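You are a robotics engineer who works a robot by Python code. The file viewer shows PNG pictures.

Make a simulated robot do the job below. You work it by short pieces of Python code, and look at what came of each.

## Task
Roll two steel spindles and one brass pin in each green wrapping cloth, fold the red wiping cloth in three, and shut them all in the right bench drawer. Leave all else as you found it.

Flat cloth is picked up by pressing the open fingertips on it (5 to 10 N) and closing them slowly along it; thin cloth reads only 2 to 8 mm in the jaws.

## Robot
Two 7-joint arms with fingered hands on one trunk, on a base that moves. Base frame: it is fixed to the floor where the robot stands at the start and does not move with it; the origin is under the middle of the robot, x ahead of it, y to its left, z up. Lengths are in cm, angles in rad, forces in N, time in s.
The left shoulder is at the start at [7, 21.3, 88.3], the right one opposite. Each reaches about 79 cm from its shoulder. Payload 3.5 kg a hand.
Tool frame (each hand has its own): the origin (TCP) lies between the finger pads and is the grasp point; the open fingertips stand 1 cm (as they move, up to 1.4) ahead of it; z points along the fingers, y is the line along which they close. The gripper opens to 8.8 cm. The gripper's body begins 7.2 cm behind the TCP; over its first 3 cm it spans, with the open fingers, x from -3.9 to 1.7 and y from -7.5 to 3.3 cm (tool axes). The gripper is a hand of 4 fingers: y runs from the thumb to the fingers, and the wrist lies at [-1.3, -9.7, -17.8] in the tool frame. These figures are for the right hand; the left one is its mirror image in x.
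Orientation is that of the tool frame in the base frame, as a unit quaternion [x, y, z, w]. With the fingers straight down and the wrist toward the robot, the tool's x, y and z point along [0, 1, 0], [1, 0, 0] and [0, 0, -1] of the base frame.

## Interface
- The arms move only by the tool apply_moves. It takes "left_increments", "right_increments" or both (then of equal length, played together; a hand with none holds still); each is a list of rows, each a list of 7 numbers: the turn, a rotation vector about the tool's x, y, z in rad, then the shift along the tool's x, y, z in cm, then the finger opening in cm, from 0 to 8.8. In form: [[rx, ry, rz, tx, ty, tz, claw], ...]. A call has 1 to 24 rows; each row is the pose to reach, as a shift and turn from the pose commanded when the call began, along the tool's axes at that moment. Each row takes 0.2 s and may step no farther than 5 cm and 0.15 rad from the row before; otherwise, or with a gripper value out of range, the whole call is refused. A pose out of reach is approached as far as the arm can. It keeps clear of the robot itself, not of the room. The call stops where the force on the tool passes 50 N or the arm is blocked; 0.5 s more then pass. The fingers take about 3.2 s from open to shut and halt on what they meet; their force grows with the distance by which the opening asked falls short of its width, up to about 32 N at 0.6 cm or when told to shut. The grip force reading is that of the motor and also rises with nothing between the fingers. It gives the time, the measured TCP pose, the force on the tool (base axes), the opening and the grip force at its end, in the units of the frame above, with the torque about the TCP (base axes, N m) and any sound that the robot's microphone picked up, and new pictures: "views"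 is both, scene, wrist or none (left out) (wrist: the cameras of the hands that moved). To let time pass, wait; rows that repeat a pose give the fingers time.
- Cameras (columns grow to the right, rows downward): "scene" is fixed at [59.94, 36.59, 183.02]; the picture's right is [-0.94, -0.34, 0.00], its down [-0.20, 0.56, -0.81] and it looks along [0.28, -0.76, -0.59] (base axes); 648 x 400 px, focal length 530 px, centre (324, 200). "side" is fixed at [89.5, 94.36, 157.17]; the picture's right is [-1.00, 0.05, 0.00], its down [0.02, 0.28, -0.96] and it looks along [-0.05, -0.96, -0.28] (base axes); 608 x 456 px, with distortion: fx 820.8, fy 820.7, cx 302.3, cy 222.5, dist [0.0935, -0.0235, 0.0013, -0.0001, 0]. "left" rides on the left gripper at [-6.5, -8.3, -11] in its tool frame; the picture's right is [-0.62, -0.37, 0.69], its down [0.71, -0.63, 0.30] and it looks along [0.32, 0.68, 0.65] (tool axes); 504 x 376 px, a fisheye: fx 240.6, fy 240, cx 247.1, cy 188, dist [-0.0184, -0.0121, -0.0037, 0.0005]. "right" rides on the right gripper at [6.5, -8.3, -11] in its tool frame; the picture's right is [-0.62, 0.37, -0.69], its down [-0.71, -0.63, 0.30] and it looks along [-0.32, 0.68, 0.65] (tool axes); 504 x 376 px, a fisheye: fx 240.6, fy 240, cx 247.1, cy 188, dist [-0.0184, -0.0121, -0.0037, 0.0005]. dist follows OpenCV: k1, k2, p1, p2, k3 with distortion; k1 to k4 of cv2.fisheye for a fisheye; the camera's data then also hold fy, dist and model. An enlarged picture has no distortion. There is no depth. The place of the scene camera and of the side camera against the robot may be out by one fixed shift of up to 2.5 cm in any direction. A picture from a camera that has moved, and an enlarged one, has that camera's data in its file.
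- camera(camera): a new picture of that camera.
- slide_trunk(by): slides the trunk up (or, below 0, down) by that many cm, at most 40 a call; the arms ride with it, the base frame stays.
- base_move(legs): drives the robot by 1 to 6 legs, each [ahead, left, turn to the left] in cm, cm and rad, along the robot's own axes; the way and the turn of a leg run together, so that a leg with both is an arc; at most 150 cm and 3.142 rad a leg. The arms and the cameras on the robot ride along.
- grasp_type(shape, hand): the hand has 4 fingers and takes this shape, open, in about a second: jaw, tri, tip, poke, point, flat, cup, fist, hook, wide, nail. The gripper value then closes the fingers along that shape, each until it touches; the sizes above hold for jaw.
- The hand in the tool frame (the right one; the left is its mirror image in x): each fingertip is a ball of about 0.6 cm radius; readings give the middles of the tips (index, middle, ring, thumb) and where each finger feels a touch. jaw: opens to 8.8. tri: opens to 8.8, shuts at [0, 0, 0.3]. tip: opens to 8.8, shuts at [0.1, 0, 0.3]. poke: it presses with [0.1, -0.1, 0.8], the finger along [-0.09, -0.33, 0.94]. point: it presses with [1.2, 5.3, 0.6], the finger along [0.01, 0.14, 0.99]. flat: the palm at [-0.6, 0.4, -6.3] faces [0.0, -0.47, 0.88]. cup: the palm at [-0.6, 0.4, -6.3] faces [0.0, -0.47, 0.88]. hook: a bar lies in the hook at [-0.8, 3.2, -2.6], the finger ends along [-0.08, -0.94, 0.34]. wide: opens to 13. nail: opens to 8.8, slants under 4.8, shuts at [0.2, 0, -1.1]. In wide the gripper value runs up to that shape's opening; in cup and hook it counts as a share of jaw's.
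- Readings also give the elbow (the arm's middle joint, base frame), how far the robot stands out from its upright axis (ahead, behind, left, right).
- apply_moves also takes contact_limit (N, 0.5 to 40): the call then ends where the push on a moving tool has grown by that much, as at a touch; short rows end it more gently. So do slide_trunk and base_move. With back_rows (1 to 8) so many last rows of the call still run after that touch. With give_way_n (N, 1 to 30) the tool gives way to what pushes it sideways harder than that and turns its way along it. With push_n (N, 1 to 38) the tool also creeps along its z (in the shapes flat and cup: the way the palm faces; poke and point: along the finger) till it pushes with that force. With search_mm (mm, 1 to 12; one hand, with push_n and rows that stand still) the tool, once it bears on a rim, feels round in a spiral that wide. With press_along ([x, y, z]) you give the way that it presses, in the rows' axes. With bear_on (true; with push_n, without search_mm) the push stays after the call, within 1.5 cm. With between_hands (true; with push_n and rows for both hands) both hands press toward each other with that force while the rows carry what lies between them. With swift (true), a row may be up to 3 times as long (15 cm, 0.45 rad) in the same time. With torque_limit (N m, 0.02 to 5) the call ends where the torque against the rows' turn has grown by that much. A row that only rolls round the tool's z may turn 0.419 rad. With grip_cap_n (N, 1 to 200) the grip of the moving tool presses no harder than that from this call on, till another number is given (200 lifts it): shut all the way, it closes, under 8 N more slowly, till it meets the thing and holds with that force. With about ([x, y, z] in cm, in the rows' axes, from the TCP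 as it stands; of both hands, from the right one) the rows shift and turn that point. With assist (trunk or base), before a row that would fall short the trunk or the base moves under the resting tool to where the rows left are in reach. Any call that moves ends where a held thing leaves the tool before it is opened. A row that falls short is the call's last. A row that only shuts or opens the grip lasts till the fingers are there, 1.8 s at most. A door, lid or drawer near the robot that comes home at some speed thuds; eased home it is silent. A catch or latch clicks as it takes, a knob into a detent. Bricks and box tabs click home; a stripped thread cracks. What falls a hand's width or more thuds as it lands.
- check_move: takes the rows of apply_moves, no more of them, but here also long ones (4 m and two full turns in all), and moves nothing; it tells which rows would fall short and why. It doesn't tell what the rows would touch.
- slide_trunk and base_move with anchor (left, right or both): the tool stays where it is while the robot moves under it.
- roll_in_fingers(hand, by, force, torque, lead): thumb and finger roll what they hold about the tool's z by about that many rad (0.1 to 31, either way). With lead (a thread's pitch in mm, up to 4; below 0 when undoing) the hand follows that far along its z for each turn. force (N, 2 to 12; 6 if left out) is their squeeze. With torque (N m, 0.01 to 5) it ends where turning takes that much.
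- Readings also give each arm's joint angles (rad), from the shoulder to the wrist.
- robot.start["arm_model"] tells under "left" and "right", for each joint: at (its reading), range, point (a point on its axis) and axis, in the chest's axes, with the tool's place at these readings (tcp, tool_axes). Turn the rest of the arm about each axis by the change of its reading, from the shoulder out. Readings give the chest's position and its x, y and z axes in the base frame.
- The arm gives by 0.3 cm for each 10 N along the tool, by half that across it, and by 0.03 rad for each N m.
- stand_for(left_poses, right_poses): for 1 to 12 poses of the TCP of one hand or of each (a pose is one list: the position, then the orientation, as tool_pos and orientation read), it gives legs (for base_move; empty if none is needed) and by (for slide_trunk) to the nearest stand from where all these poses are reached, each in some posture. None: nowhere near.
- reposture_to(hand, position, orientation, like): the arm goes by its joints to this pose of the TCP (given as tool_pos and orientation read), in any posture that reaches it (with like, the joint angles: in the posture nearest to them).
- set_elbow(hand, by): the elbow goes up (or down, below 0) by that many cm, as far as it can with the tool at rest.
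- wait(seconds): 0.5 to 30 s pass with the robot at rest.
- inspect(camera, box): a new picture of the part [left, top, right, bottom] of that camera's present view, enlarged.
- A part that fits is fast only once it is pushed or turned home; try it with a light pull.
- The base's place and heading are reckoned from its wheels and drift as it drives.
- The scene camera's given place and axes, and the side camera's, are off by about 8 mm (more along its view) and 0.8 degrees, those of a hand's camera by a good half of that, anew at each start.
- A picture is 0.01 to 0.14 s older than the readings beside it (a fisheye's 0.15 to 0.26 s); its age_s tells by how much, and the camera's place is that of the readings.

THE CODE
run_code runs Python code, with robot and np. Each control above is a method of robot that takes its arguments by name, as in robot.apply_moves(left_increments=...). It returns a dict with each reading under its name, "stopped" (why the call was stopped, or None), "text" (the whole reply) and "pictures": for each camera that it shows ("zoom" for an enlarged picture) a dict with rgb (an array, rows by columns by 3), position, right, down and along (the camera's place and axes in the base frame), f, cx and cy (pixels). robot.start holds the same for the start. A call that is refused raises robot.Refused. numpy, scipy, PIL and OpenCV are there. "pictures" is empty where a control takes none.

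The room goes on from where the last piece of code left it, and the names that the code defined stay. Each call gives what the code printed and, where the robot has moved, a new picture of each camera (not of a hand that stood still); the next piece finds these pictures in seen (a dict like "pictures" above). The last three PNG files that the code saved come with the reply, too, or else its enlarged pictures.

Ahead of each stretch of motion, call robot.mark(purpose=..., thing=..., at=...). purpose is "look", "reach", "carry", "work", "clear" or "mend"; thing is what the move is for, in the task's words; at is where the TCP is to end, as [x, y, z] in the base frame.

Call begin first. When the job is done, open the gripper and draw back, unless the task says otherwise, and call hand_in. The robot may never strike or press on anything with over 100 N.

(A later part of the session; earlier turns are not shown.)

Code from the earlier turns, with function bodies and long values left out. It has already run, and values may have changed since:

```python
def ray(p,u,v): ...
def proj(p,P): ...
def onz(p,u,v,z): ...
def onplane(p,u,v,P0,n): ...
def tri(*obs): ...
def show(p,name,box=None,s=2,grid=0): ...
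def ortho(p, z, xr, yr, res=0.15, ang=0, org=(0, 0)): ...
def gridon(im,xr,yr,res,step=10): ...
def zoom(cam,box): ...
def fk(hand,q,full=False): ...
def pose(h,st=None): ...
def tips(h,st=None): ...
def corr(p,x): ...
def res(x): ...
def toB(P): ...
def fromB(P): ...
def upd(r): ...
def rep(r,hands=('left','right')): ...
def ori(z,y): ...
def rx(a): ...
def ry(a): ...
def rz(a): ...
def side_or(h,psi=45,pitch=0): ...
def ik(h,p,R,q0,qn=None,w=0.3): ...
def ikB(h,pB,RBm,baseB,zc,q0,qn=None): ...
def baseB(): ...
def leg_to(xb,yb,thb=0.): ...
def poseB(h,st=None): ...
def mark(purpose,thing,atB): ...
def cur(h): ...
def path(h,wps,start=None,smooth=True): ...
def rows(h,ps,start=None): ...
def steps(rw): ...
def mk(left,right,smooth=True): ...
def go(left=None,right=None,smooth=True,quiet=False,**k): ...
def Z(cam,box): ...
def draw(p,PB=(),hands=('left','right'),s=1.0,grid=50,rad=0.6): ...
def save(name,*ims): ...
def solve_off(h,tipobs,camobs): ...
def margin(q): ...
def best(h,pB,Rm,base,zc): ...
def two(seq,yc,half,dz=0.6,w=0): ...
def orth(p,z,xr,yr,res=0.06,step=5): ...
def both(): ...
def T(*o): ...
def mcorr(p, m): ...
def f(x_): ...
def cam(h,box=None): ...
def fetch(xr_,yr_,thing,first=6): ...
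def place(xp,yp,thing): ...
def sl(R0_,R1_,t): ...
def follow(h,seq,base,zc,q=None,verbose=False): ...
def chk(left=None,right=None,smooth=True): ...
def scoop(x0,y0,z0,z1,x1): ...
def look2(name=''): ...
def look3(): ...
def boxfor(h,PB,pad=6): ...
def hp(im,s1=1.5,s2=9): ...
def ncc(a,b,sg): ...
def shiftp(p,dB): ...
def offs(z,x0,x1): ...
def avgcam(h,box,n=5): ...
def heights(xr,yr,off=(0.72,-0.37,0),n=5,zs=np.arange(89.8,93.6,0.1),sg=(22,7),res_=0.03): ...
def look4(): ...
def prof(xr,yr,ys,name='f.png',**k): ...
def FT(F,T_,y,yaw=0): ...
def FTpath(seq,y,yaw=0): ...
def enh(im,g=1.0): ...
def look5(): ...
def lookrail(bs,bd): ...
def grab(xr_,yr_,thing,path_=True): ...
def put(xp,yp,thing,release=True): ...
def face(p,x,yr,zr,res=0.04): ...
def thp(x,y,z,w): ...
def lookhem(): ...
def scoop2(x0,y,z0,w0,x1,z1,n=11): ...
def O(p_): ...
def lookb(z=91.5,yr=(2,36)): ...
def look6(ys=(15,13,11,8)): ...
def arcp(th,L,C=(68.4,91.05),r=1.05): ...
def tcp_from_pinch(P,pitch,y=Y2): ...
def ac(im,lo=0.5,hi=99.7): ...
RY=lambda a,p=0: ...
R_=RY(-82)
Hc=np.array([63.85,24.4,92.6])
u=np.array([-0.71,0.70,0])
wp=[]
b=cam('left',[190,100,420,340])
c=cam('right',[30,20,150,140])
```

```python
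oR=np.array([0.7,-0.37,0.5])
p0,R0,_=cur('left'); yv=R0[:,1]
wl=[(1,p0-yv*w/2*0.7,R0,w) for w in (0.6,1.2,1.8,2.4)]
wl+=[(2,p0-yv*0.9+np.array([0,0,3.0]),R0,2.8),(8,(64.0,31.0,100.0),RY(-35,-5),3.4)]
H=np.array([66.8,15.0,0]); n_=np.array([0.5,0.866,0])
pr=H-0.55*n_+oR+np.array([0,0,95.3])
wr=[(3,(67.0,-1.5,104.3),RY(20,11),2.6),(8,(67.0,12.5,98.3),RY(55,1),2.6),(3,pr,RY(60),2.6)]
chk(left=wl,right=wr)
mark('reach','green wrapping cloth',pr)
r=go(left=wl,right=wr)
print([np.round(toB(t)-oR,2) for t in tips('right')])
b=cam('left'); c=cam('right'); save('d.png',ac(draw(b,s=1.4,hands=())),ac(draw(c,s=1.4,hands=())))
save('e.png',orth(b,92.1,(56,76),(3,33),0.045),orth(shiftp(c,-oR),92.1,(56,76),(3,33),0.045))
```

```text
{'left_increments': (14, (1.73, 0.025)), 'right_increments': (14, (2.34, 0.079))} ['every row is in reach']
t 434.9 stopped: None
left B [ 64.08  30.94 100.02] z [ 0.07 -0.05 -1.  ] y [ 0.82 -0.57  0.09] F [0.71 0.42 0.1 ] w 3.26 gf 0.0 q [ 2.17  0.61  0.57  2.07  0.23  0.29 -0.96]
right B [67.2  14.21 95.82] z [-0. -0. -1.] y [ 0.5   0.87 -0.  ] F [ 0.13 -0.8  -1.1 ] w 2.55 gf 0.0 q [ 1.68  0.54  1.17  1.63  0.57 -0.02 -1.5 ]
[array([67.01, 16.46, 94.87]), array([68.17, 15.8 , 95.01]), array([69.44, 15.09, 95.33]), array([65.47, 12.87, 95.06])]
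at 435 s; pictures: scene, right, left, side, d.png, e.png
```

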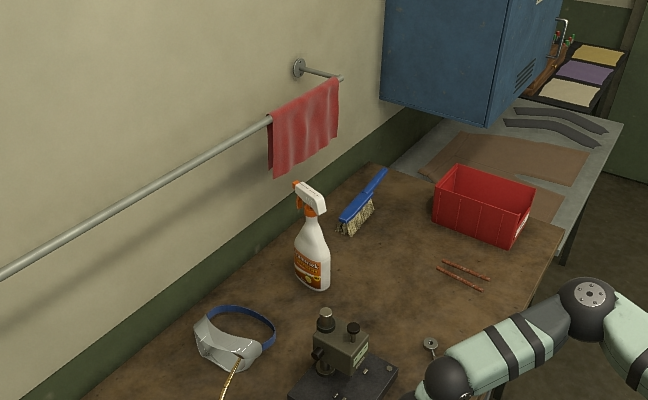

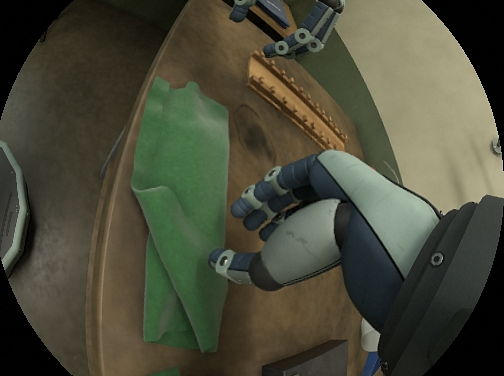

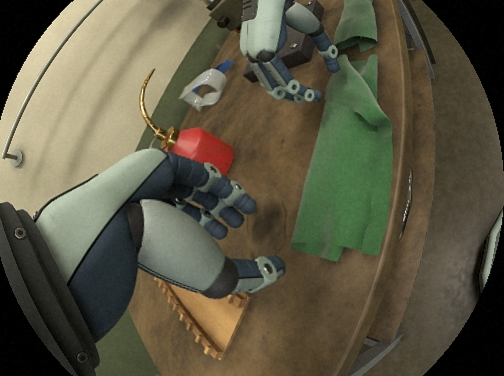

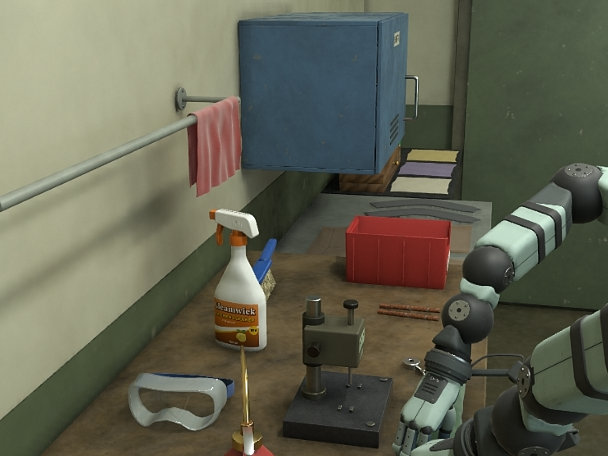

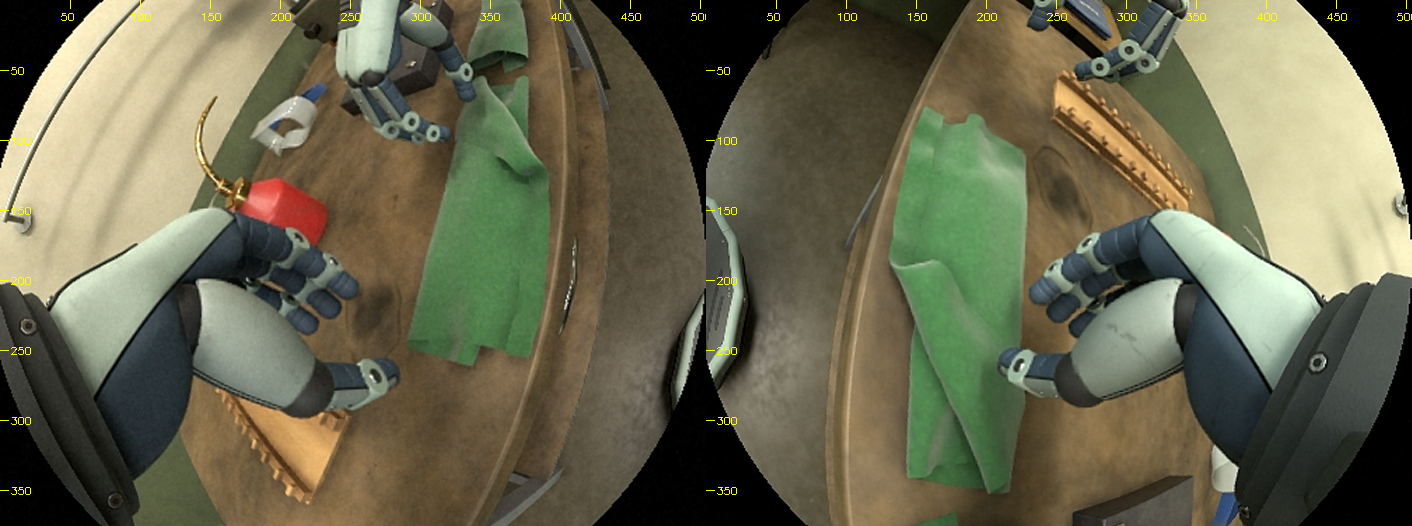

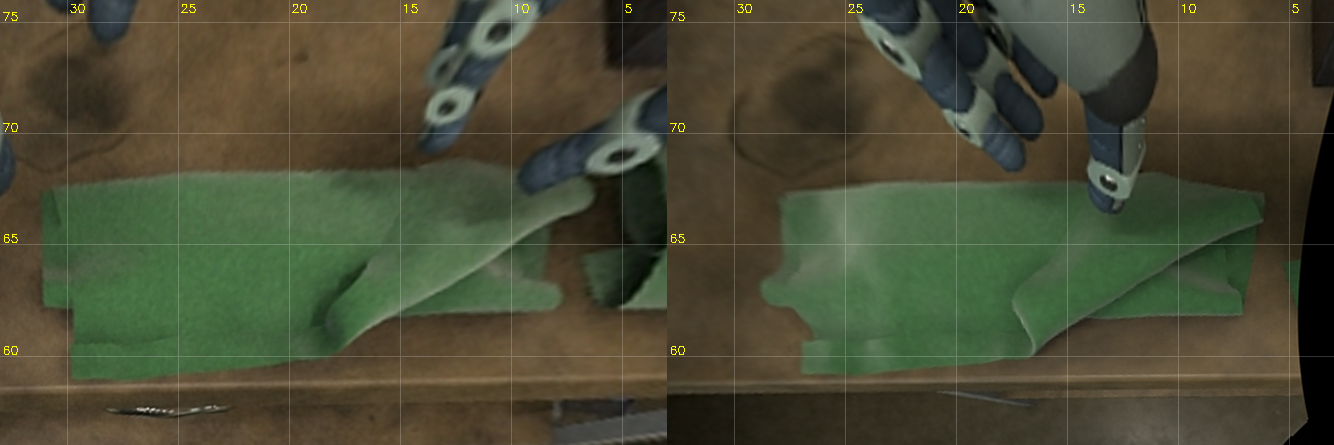

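```python
p0,R0,_=cur('right')
tg=p0+np.array([-0.5,-0.15,0]); 
mark('reach','green wrapping cloth',(tg[0],tg[1],93.1))
r=go(right=[(2,(tg[0],tg[1],94.1),RY(60),2.6),(6,(tg[0],tg[1],92.6),RY(60),2.6)],smooth=False,contact_limit=2.5)
print([np.round(toB(t)-oR,2) for t in tips('right')])
b=cam('left',[280,40,400,170]); c=cam('right',[140,170,300,330]); save('d.png',ac(draw(b,s=1.4,hands=())),ac(draw(c,s=1.4,hands=())))
```

```text
t 437.6 stopped: stopped in row 8 (right hand): the force on the tool changed by as much as was asked; the commanded pose now lies on the row's line, as far along as the tool got
right B [66.79 14.06 92.78] z [-0.  0. -1.] y [ 0.5   0.87 -0.  ] F [-0.2 -1.1 -0.2] w 2.55 gf 0.0 q [ 1.6   0.54  1.16  1.61  0.53  0.01 -1.54]
[array([66.57, 16.29, 92.02]), array([67.76, 15.65, 91.98]), array([69.04, 14.94, 92.28]), array([65.06, 12.73, 92.01])]
at 438 s; pictures: scene, right, side, d.png
```

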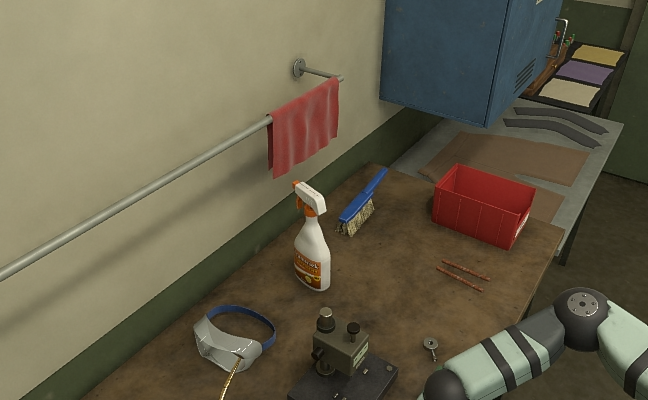

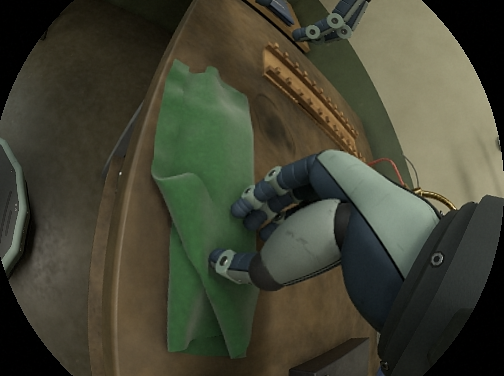

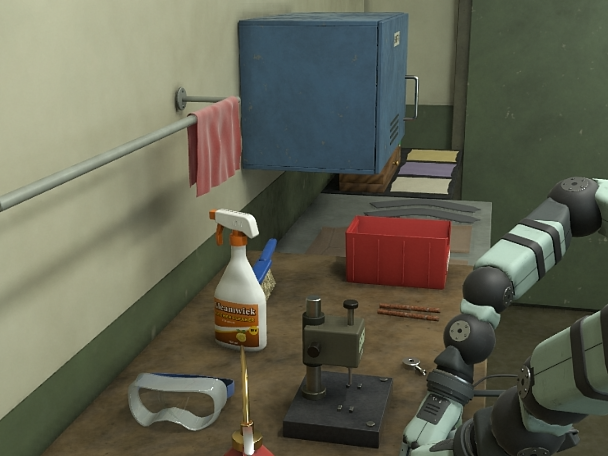

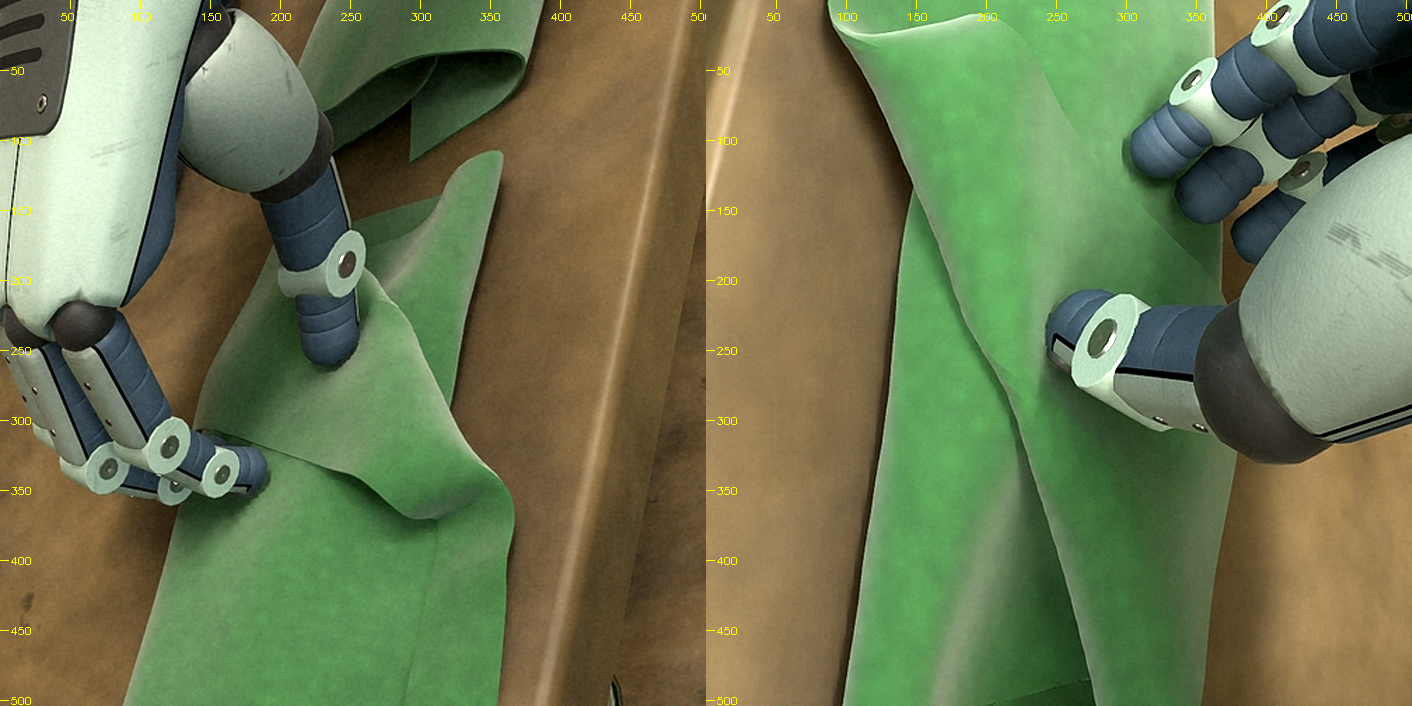

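```python
p0,R0,_=cur('right'); yv=RY(60)[:,1]
tg=p0+yv*0.35+np.array([0,0,-0.02])
mark('work','green wrapping cloth',tg)
r=go(right=[(6,tg,RY(60),0),(2,None,None,0)],smooth=False,grip_cap_n=15)
print([np.round(toB(t)-oR,2) for t in tips('right')])
b=cam('left',[280,40,400,170]); c=cam('right',[140,170,300,330]); save('d.png',ac(draw(b,s=1.4,hands=())),ac(draw(c,s=1.4,hands=())))
```

```text
t 441.5 stopped: None
right B [66.9  14.3  92.73] z [ 0.  0. -1.] y [0.5  0.87 0.  ] F [-0.35 -0.94  0.3 ] w 0.0 gf 15.3 q [ 1.6   0.53  1.16  1.6   0.53  0.01 -1.54]
[array([65.69, 14.96, 91.88]), array([66.82, 14.14, 91.89]), array([68.13, 13.37, 92.15]), array([66.2 , 14.62, 92.04])]
at 441 s; pictures: scene, right, side, d.png
```

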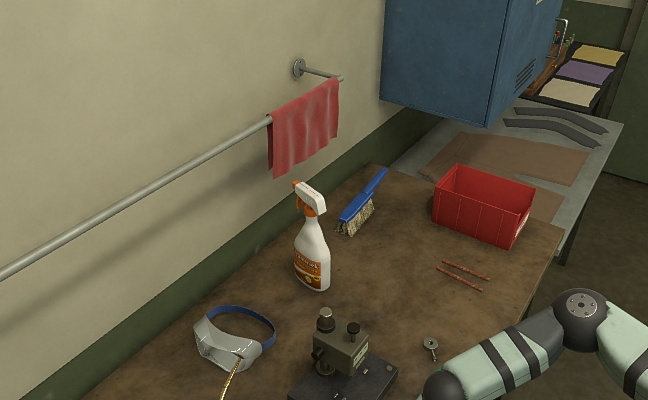

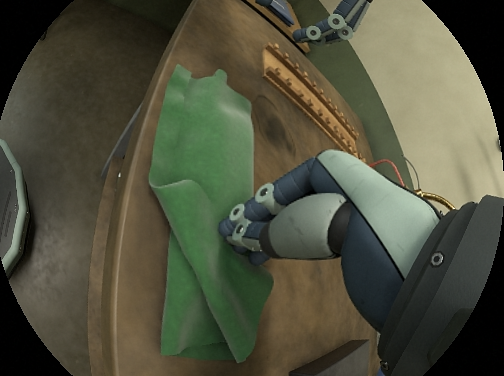

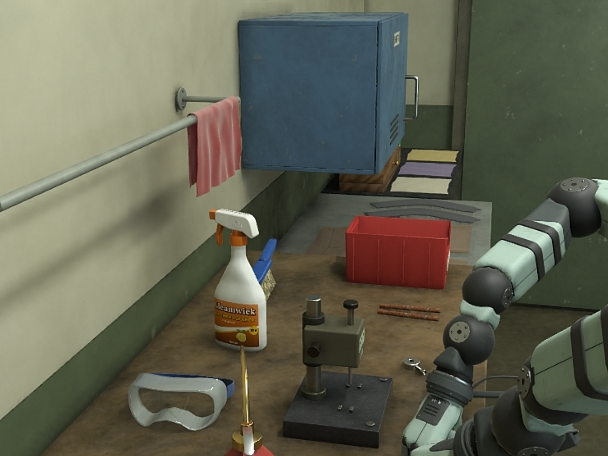

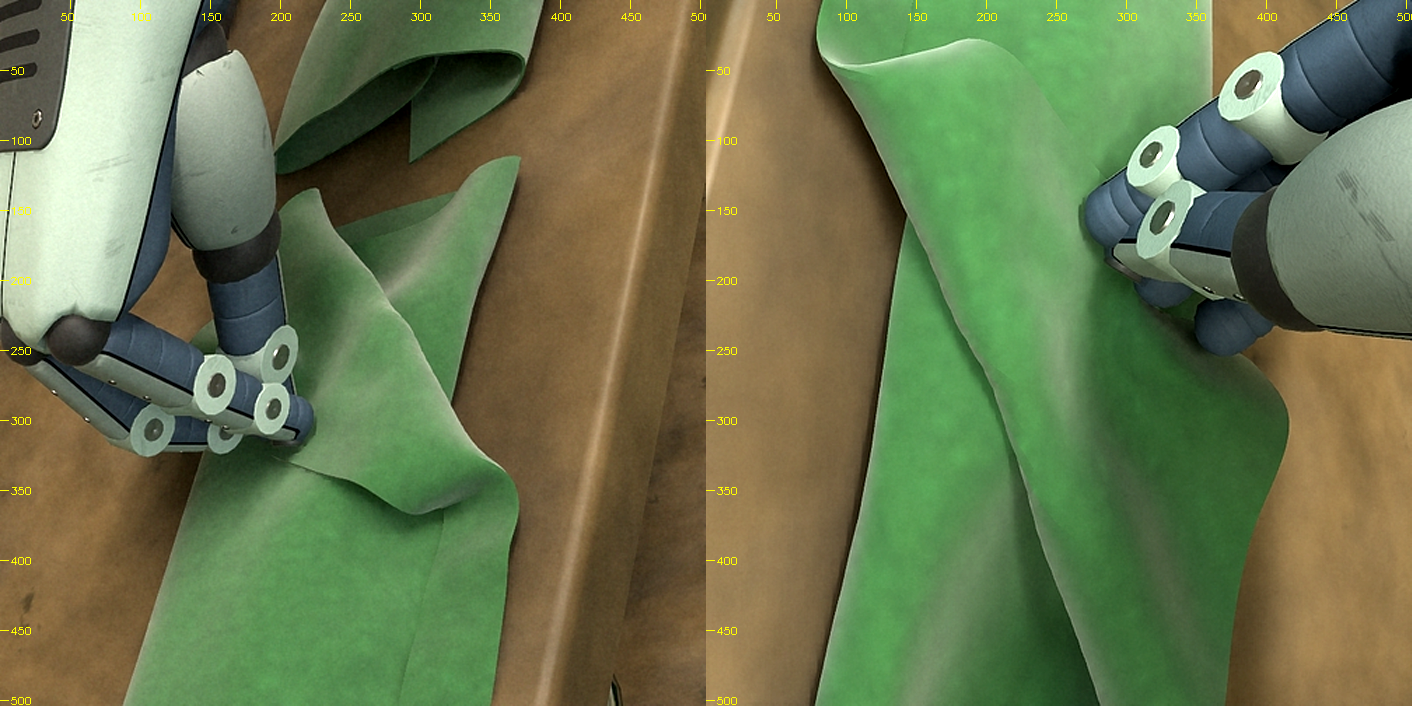

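```python
b=cam('left',[300,85,365,150]); c=cam('right',[210,205,290,310]); save('d.png',ac(draw(b,s=1.4,hands=())),ac(draw(c,s=1.4,hands=())))
b=cam('left'); c=cam('right')
save('e.png',ac(orth(b,91.8,(58,74),(3,23),0.03,2)),ac(orth(shiftp(c,-oR),91.8,(58,74),(3,23),0.03,2)))
```

```text
at 441 s; pictures: d.png, e.png
```

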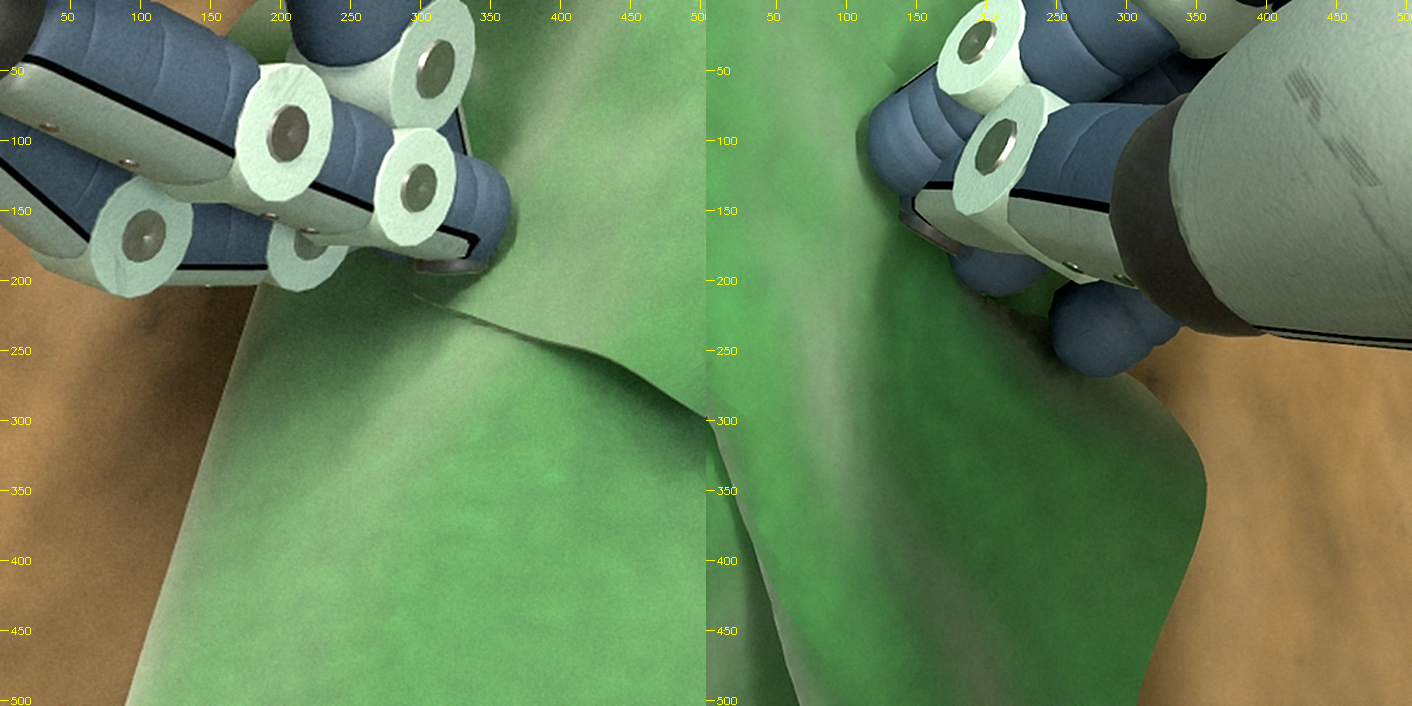

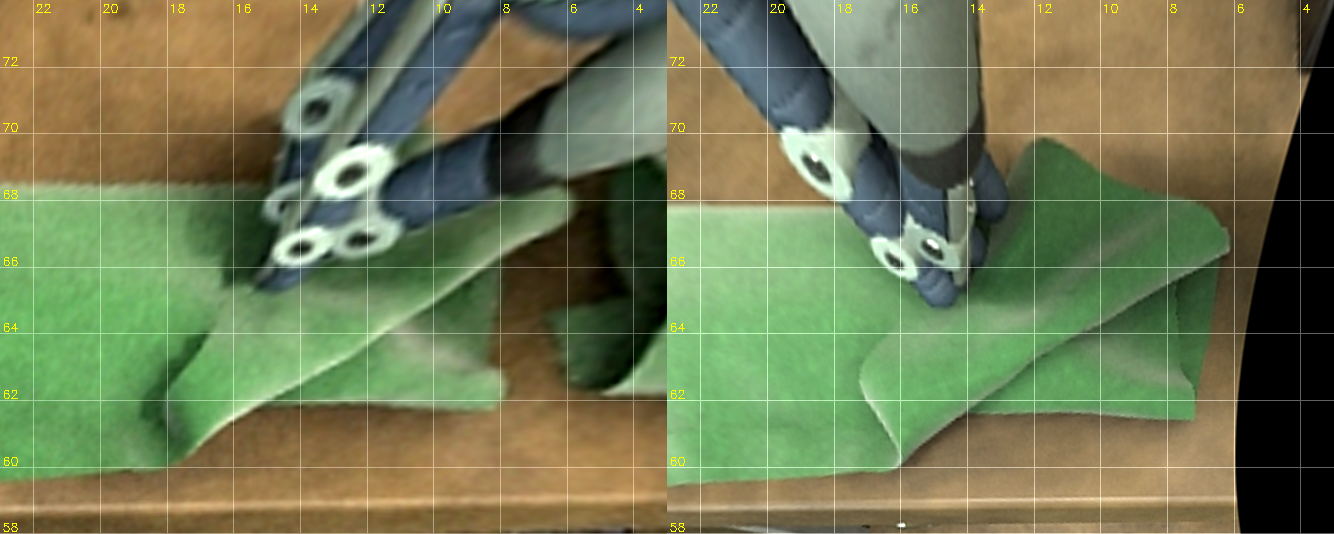

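```python
def FTr(F,T_,y,yaw=0):
    p,R,w=FT(F,T_,y,yaw); return p+oR,R,w
p0,R0,_=cur('right')
a=FTr((72.4,92.6),(67.4,94.3),11.6); b_=FTr((72.4,90.85),(67.4,92.6),11.6)
print(a[0],a[2],b_[0],b_[2])
wr=[(2,p0+np.array([0.1,0,1.6]),RY(52,2),0.8),(7,a[0],a[1],a[2]),(3,b_[0],b_[1],b_[2])]
chk(right=wr)
mark('mend','green wrapping cloth',b_[0])
r=go(right=wr)
print([np.round(toB(t)-oR,2) for t in tips('right')])
b=cam('left',[260,30,390,160]); c=cam('right',[150,170,330,350]); save('d.png',ac(draw(b,s=1.4,hands=())),ac(draw(c,s=1.4,hands=())))
b=cam('left'); c=cam('right')
save('e.png',ac(orth(b,91.3,(58,76),(3,23),0.03,2)),ac(orth(shiftp(c,-oR),91.3,(58,76),(3,23),0.03,2)))
```

```text
[70.68 11.23 94.19] 4.031098370604359 [70.68 11.23 92.46] 4.047405025104273
{'right_increments': (12, (1.05, 0.136))} ['every row is in reach']
t 444.2 stopped: None
right B [70.71 11.24 92.4 ] z [-0.33 -0.   -0.95] y [ 0.95 -0.   -0.33] F [-0.22 -0.69 -0.6 ] w 3.98 gf 0.0 q [ 1.61  0.22  1.22  1.21  1.1   0.11 -0.56]
[array([72.35, 12.15, 90.85]), array([72.41, 10.68, 90.85]), array([72.46,  9.33, 91.04]), array([67.32, 11.6 , 92.52])]
at 444 s; pictures: scene, right, side, d.png, e.png
```

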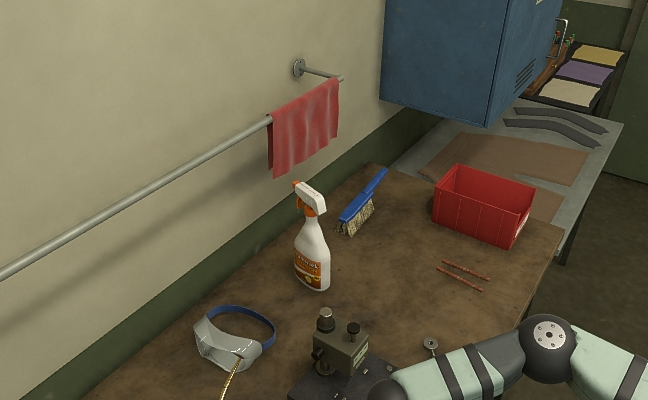

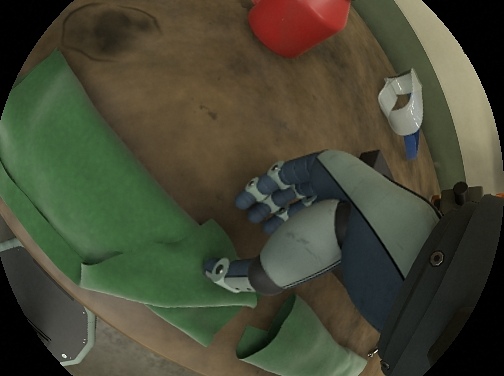

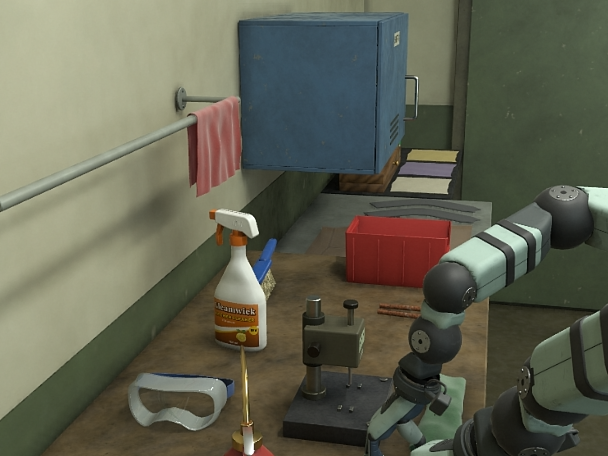

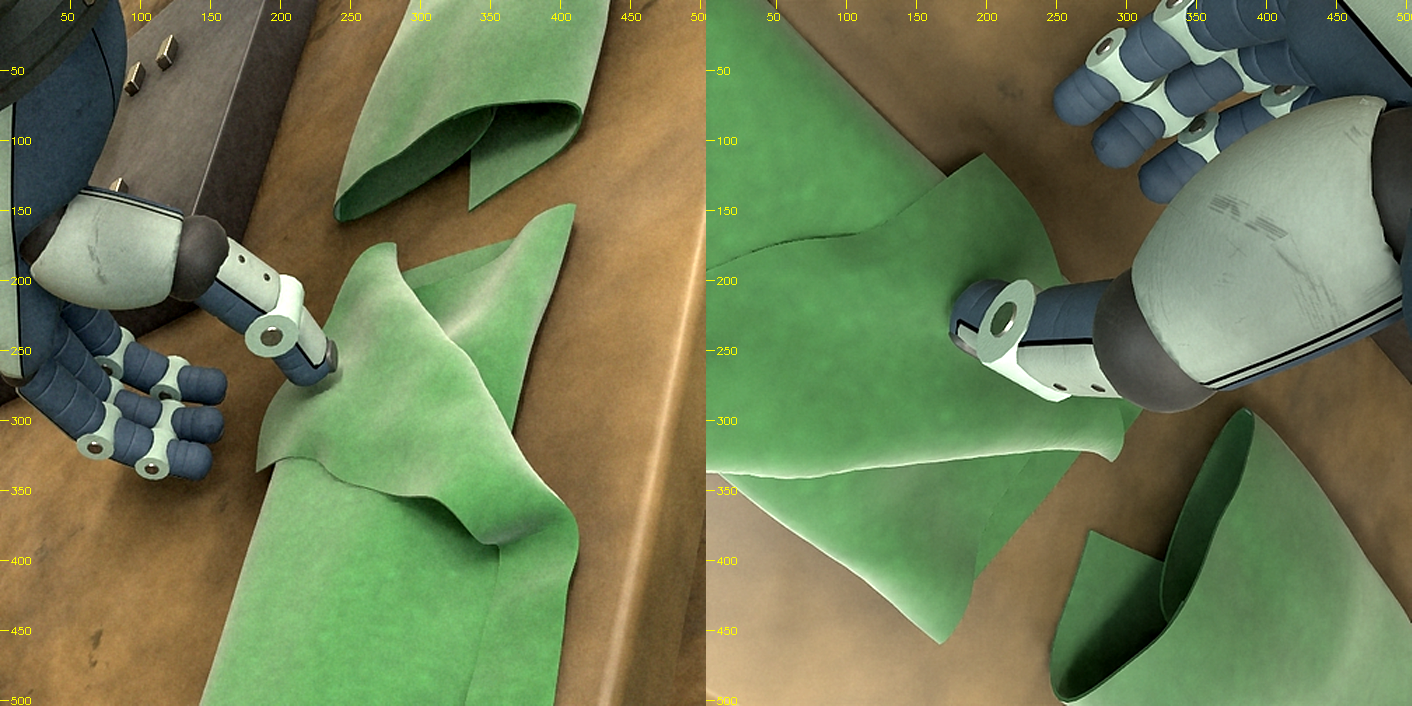

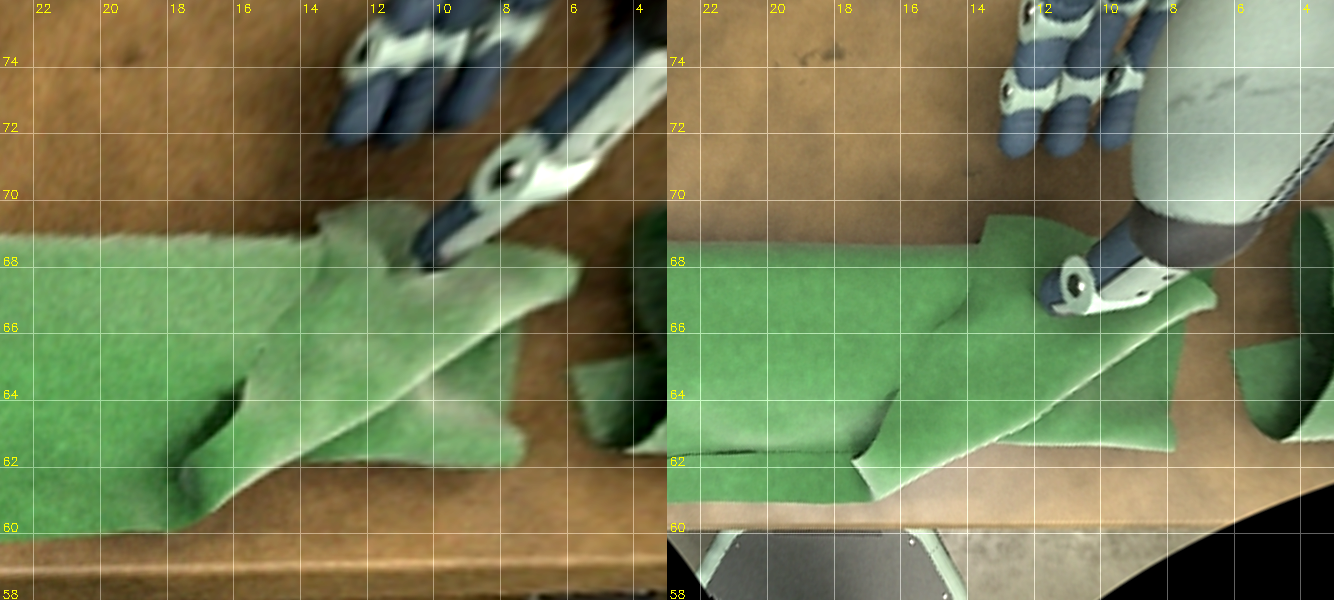

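```python
seq=[(0,(72.35,90.85),(67.35,92.55)),(4,(70.1,90.72),(67.25,92.4)),(2,(69.4,91.2),(67.65,92.4)),(2,(69.25,91.9),(68.15,92.45))]
wp=[(n,p+oR,R,w) for n,p,R,w in FTpath(seq,11.8)]
for w in wp: print(np.round(w[1],2),round(w[3],2), round(np.degrees(np.arcsin(-w[2][0,2]))))
wp=wp+[(2,None,None,0)]
chk(right=wp,smooth=False)
mark('mend','green wrapping cloth',wp[-2][1])
r=go(right=wp,smooth=False,grip_cap_n=15)
print([np.round(toB(t)-oR,2) for t in tips('right')])
b=cam('left',[280,50,370,140]); c=cam('right',[170,180,300,310]); save('d.png',ac(draw(b,s=1.4,hands=())),ac(draw(c,s=1.4,hands=())))
```

```text
[70.35 11.43 92.4 ] 3.52 21
[70.06 11.43 92.36] 3.02 23
[69.78 11.43 92.32] 2.53 26
[69.5  11.43 92.28] 2.06 31
[69.43 11.43 92.39] 1.46 32
[69.37 11.43 92.51] 0.87 34
[69.44 11.43 92.7 ] 0.42 32
[69.51 11.43 92.9 ] 0.0 27
{'right_increments': (10, (0.41, 0.087))} ['every row is in reach']
t 446.7 stopped: None
right B [69.51 11.4  92.88] z [-0.45  0.   -0.89] y [ 0.89 -0.   -0.45] F [-0.54 -0.99 -1.1 ] w 0.0 gf 15.3 q [ 1.62  0.16  1.22  1.07  1.18 -0.06 -0.61]
[array([68.96, 12.34, 92.06]), array([68.77, 10.82, 91.99]), array([68.57,  9.47, 92.41]), array([68.02, 11.74, 92.33])]
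at 447 s; pictures: scene, right, side, d.png
```

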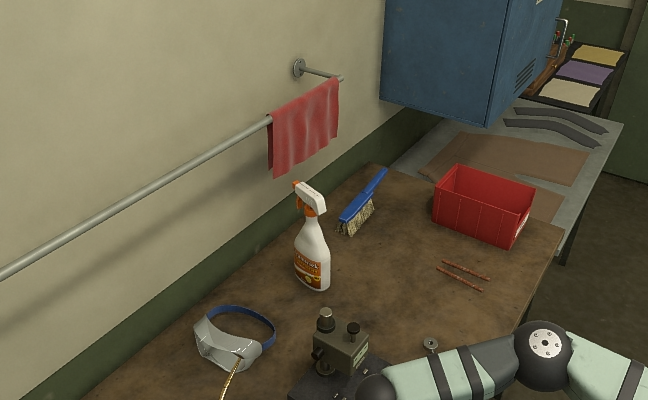

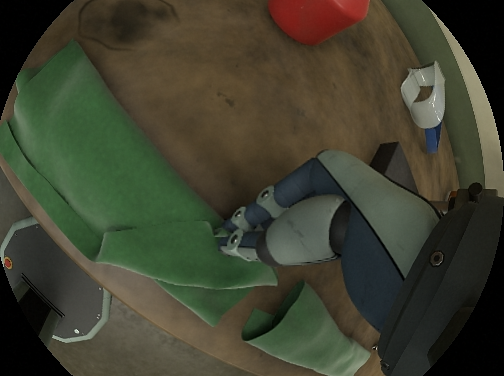

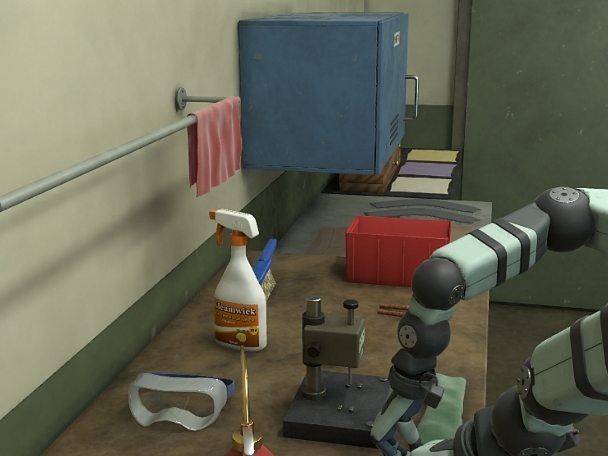

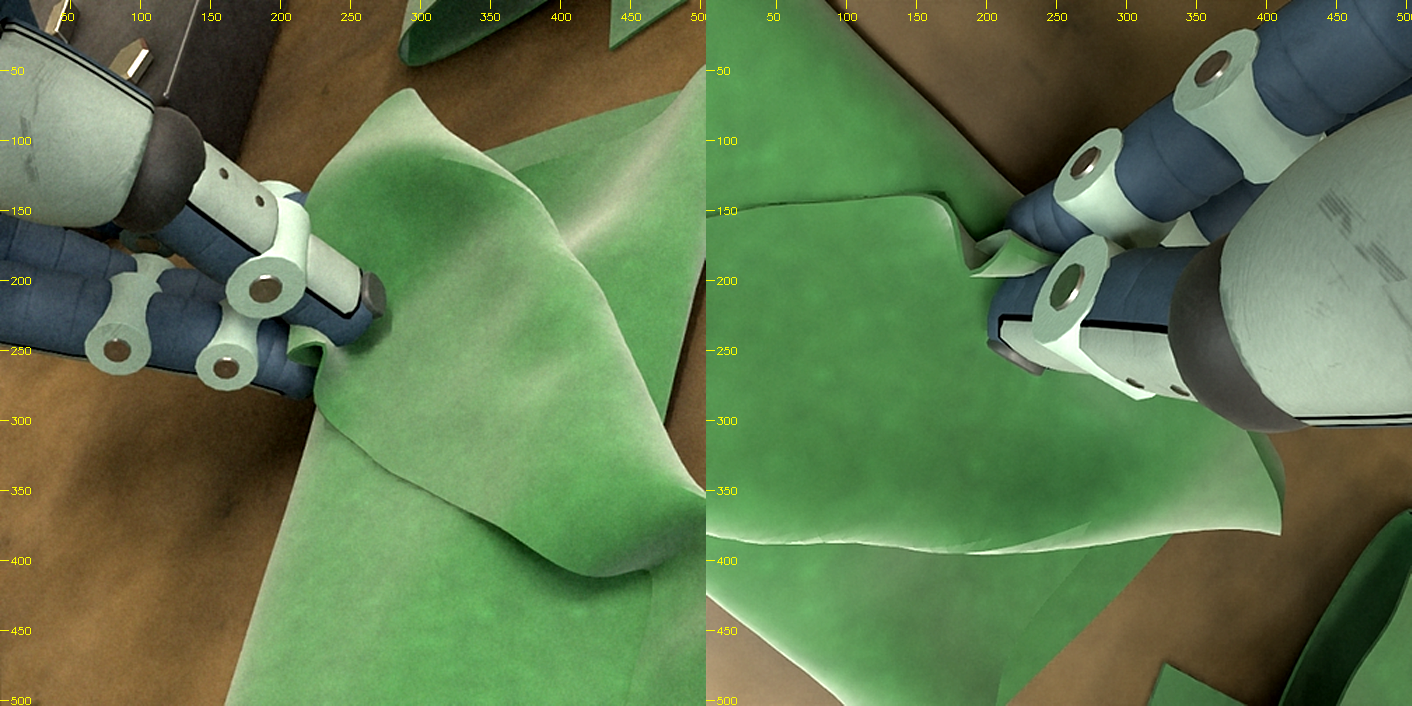

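```python
Hc=np.array([64.7,9.7,92.3]); u=np.array([-0.87,-0.49,0]); wp=[]
for k,(a,rr,pt) in enumerate([(22,4.4,24),(44,4.2,20),(66,4.1,16),(88,4.1,12),(110,4.1,8),(132,4.2,4),(155,4.4,0),(178,4.6,-4)]):
    t=np.radians(a); p=Hc-u*rr*np.cos(t)+np.array([0,0,rr*np.sin(t)]); wp.append((1,p+oR,RY(0,pt),0)); print(np.round(p,2))
mark('work','green wrapping cloth',wp[-1][1])
r=go(right=wp,smooth=False)
b=cam('left',[280,20,440,280]); c=cam('right',[60,60,330,330]); save('d.png',ac(draw(b,s=1.4,hands=())),ac(draw(c,s=1.4,hands=())))
b=cam('left'); c=cam('right')
save('e.png',orth(b,91.7,(56,76),(3,33),0.045),orth(shiftp(c,-oR),91.7,(56,76),(3,33),0.045))
```

```text
[68.25 11.7  93.95]
[67.33 11.18 95.22]
[66.15 10.52 96.05]
[64.82  9.77 96.4 ]
[63.48  9.01 96.15]
[62.25  8.32 95.42]
[61.23  7.75 94.16]
[60.7   7.45 92.46]
t 449.1 stopped: None
right B [61.36  7.01 92.93] z [ 0.07  0.01 -1.  ] y [ 1.   -0.    0.07] F [-0.42 -0.33 -1.1 ] w 0.0 gf 15.5 q [ 1.61  0.55  1.17  2.08  1.14  0.87 -0.11]
at 450 s; pictures: scene, right, side, d.png, e.png
```

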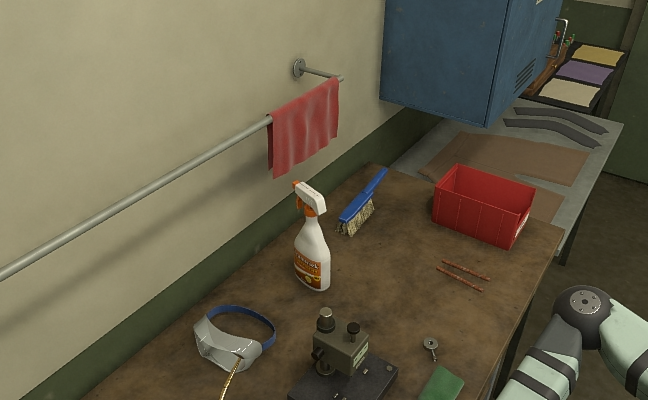

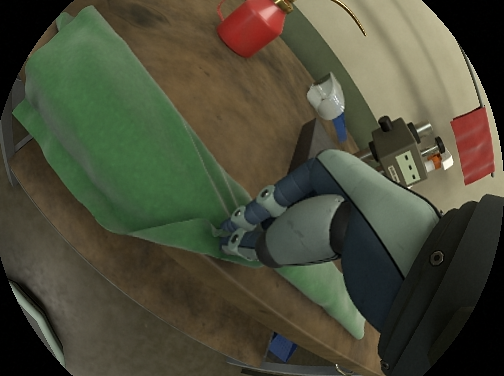

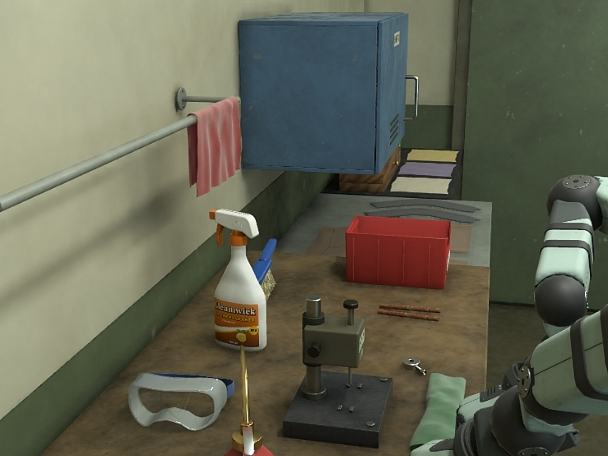

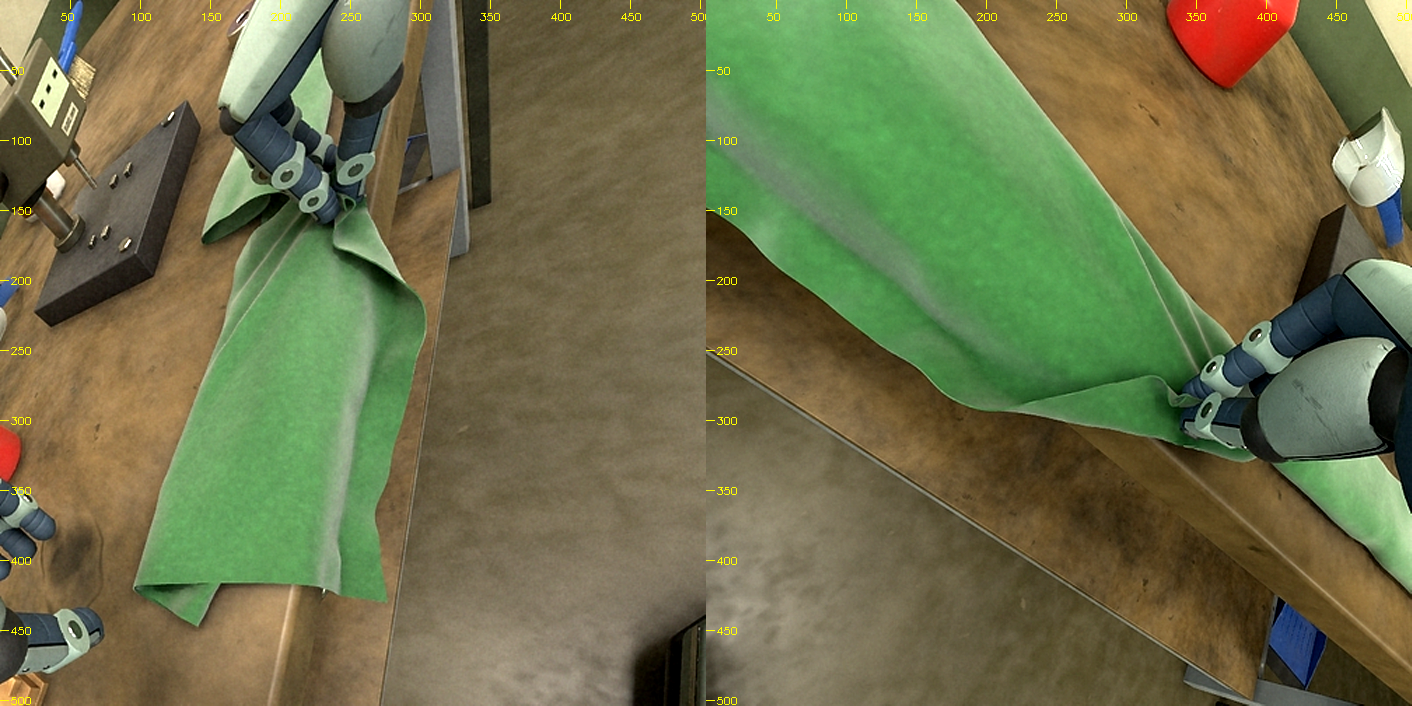

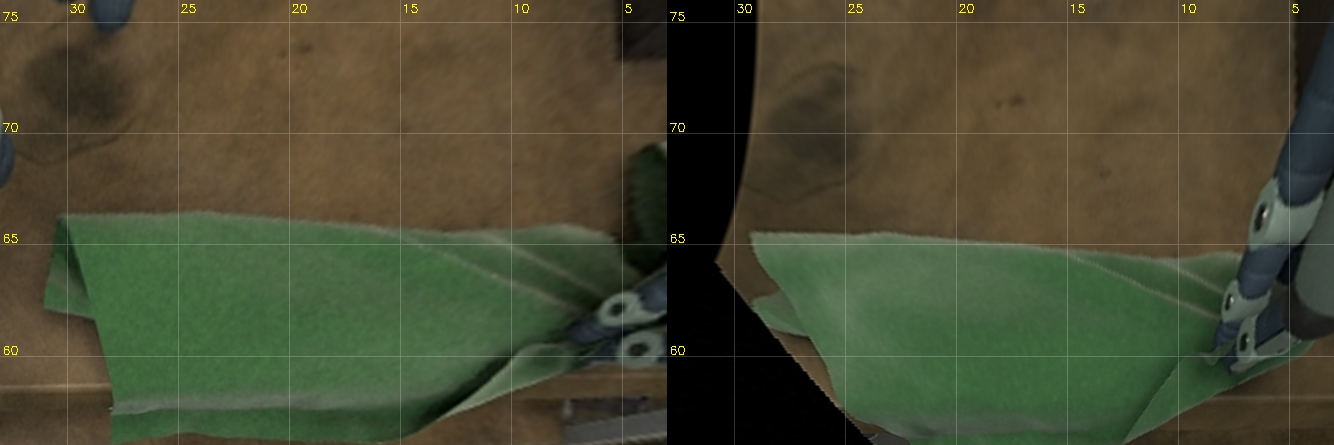

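```python
b=cam('left',[325,50,425,150]); c=cam('right',[130,170,290,310]); save('d.png',ac(draw(b,s=1.4,hands=())),ac(draw(c,s=1.4,hands=())))
b=cam('left'); c=cam('right')
save('e.png',ac(orth(b,90.0,(52,72),(2,34),0.045,2)),ac(orth(shiftp(c,-oR),90.0,(52,72),(2,34),0.045,2)))
b2=cam('left',[300,200,420,300]); save('f.png',ac(draw(b2,s=1.4,hands=())))
print(toB(b['position']),toB(c['position']))
```

```text
[ 53.13  30.86 109.97] [ 52.33  13.5  103.34]
at 450 s; pictures: d.png, e.png, f.png
```

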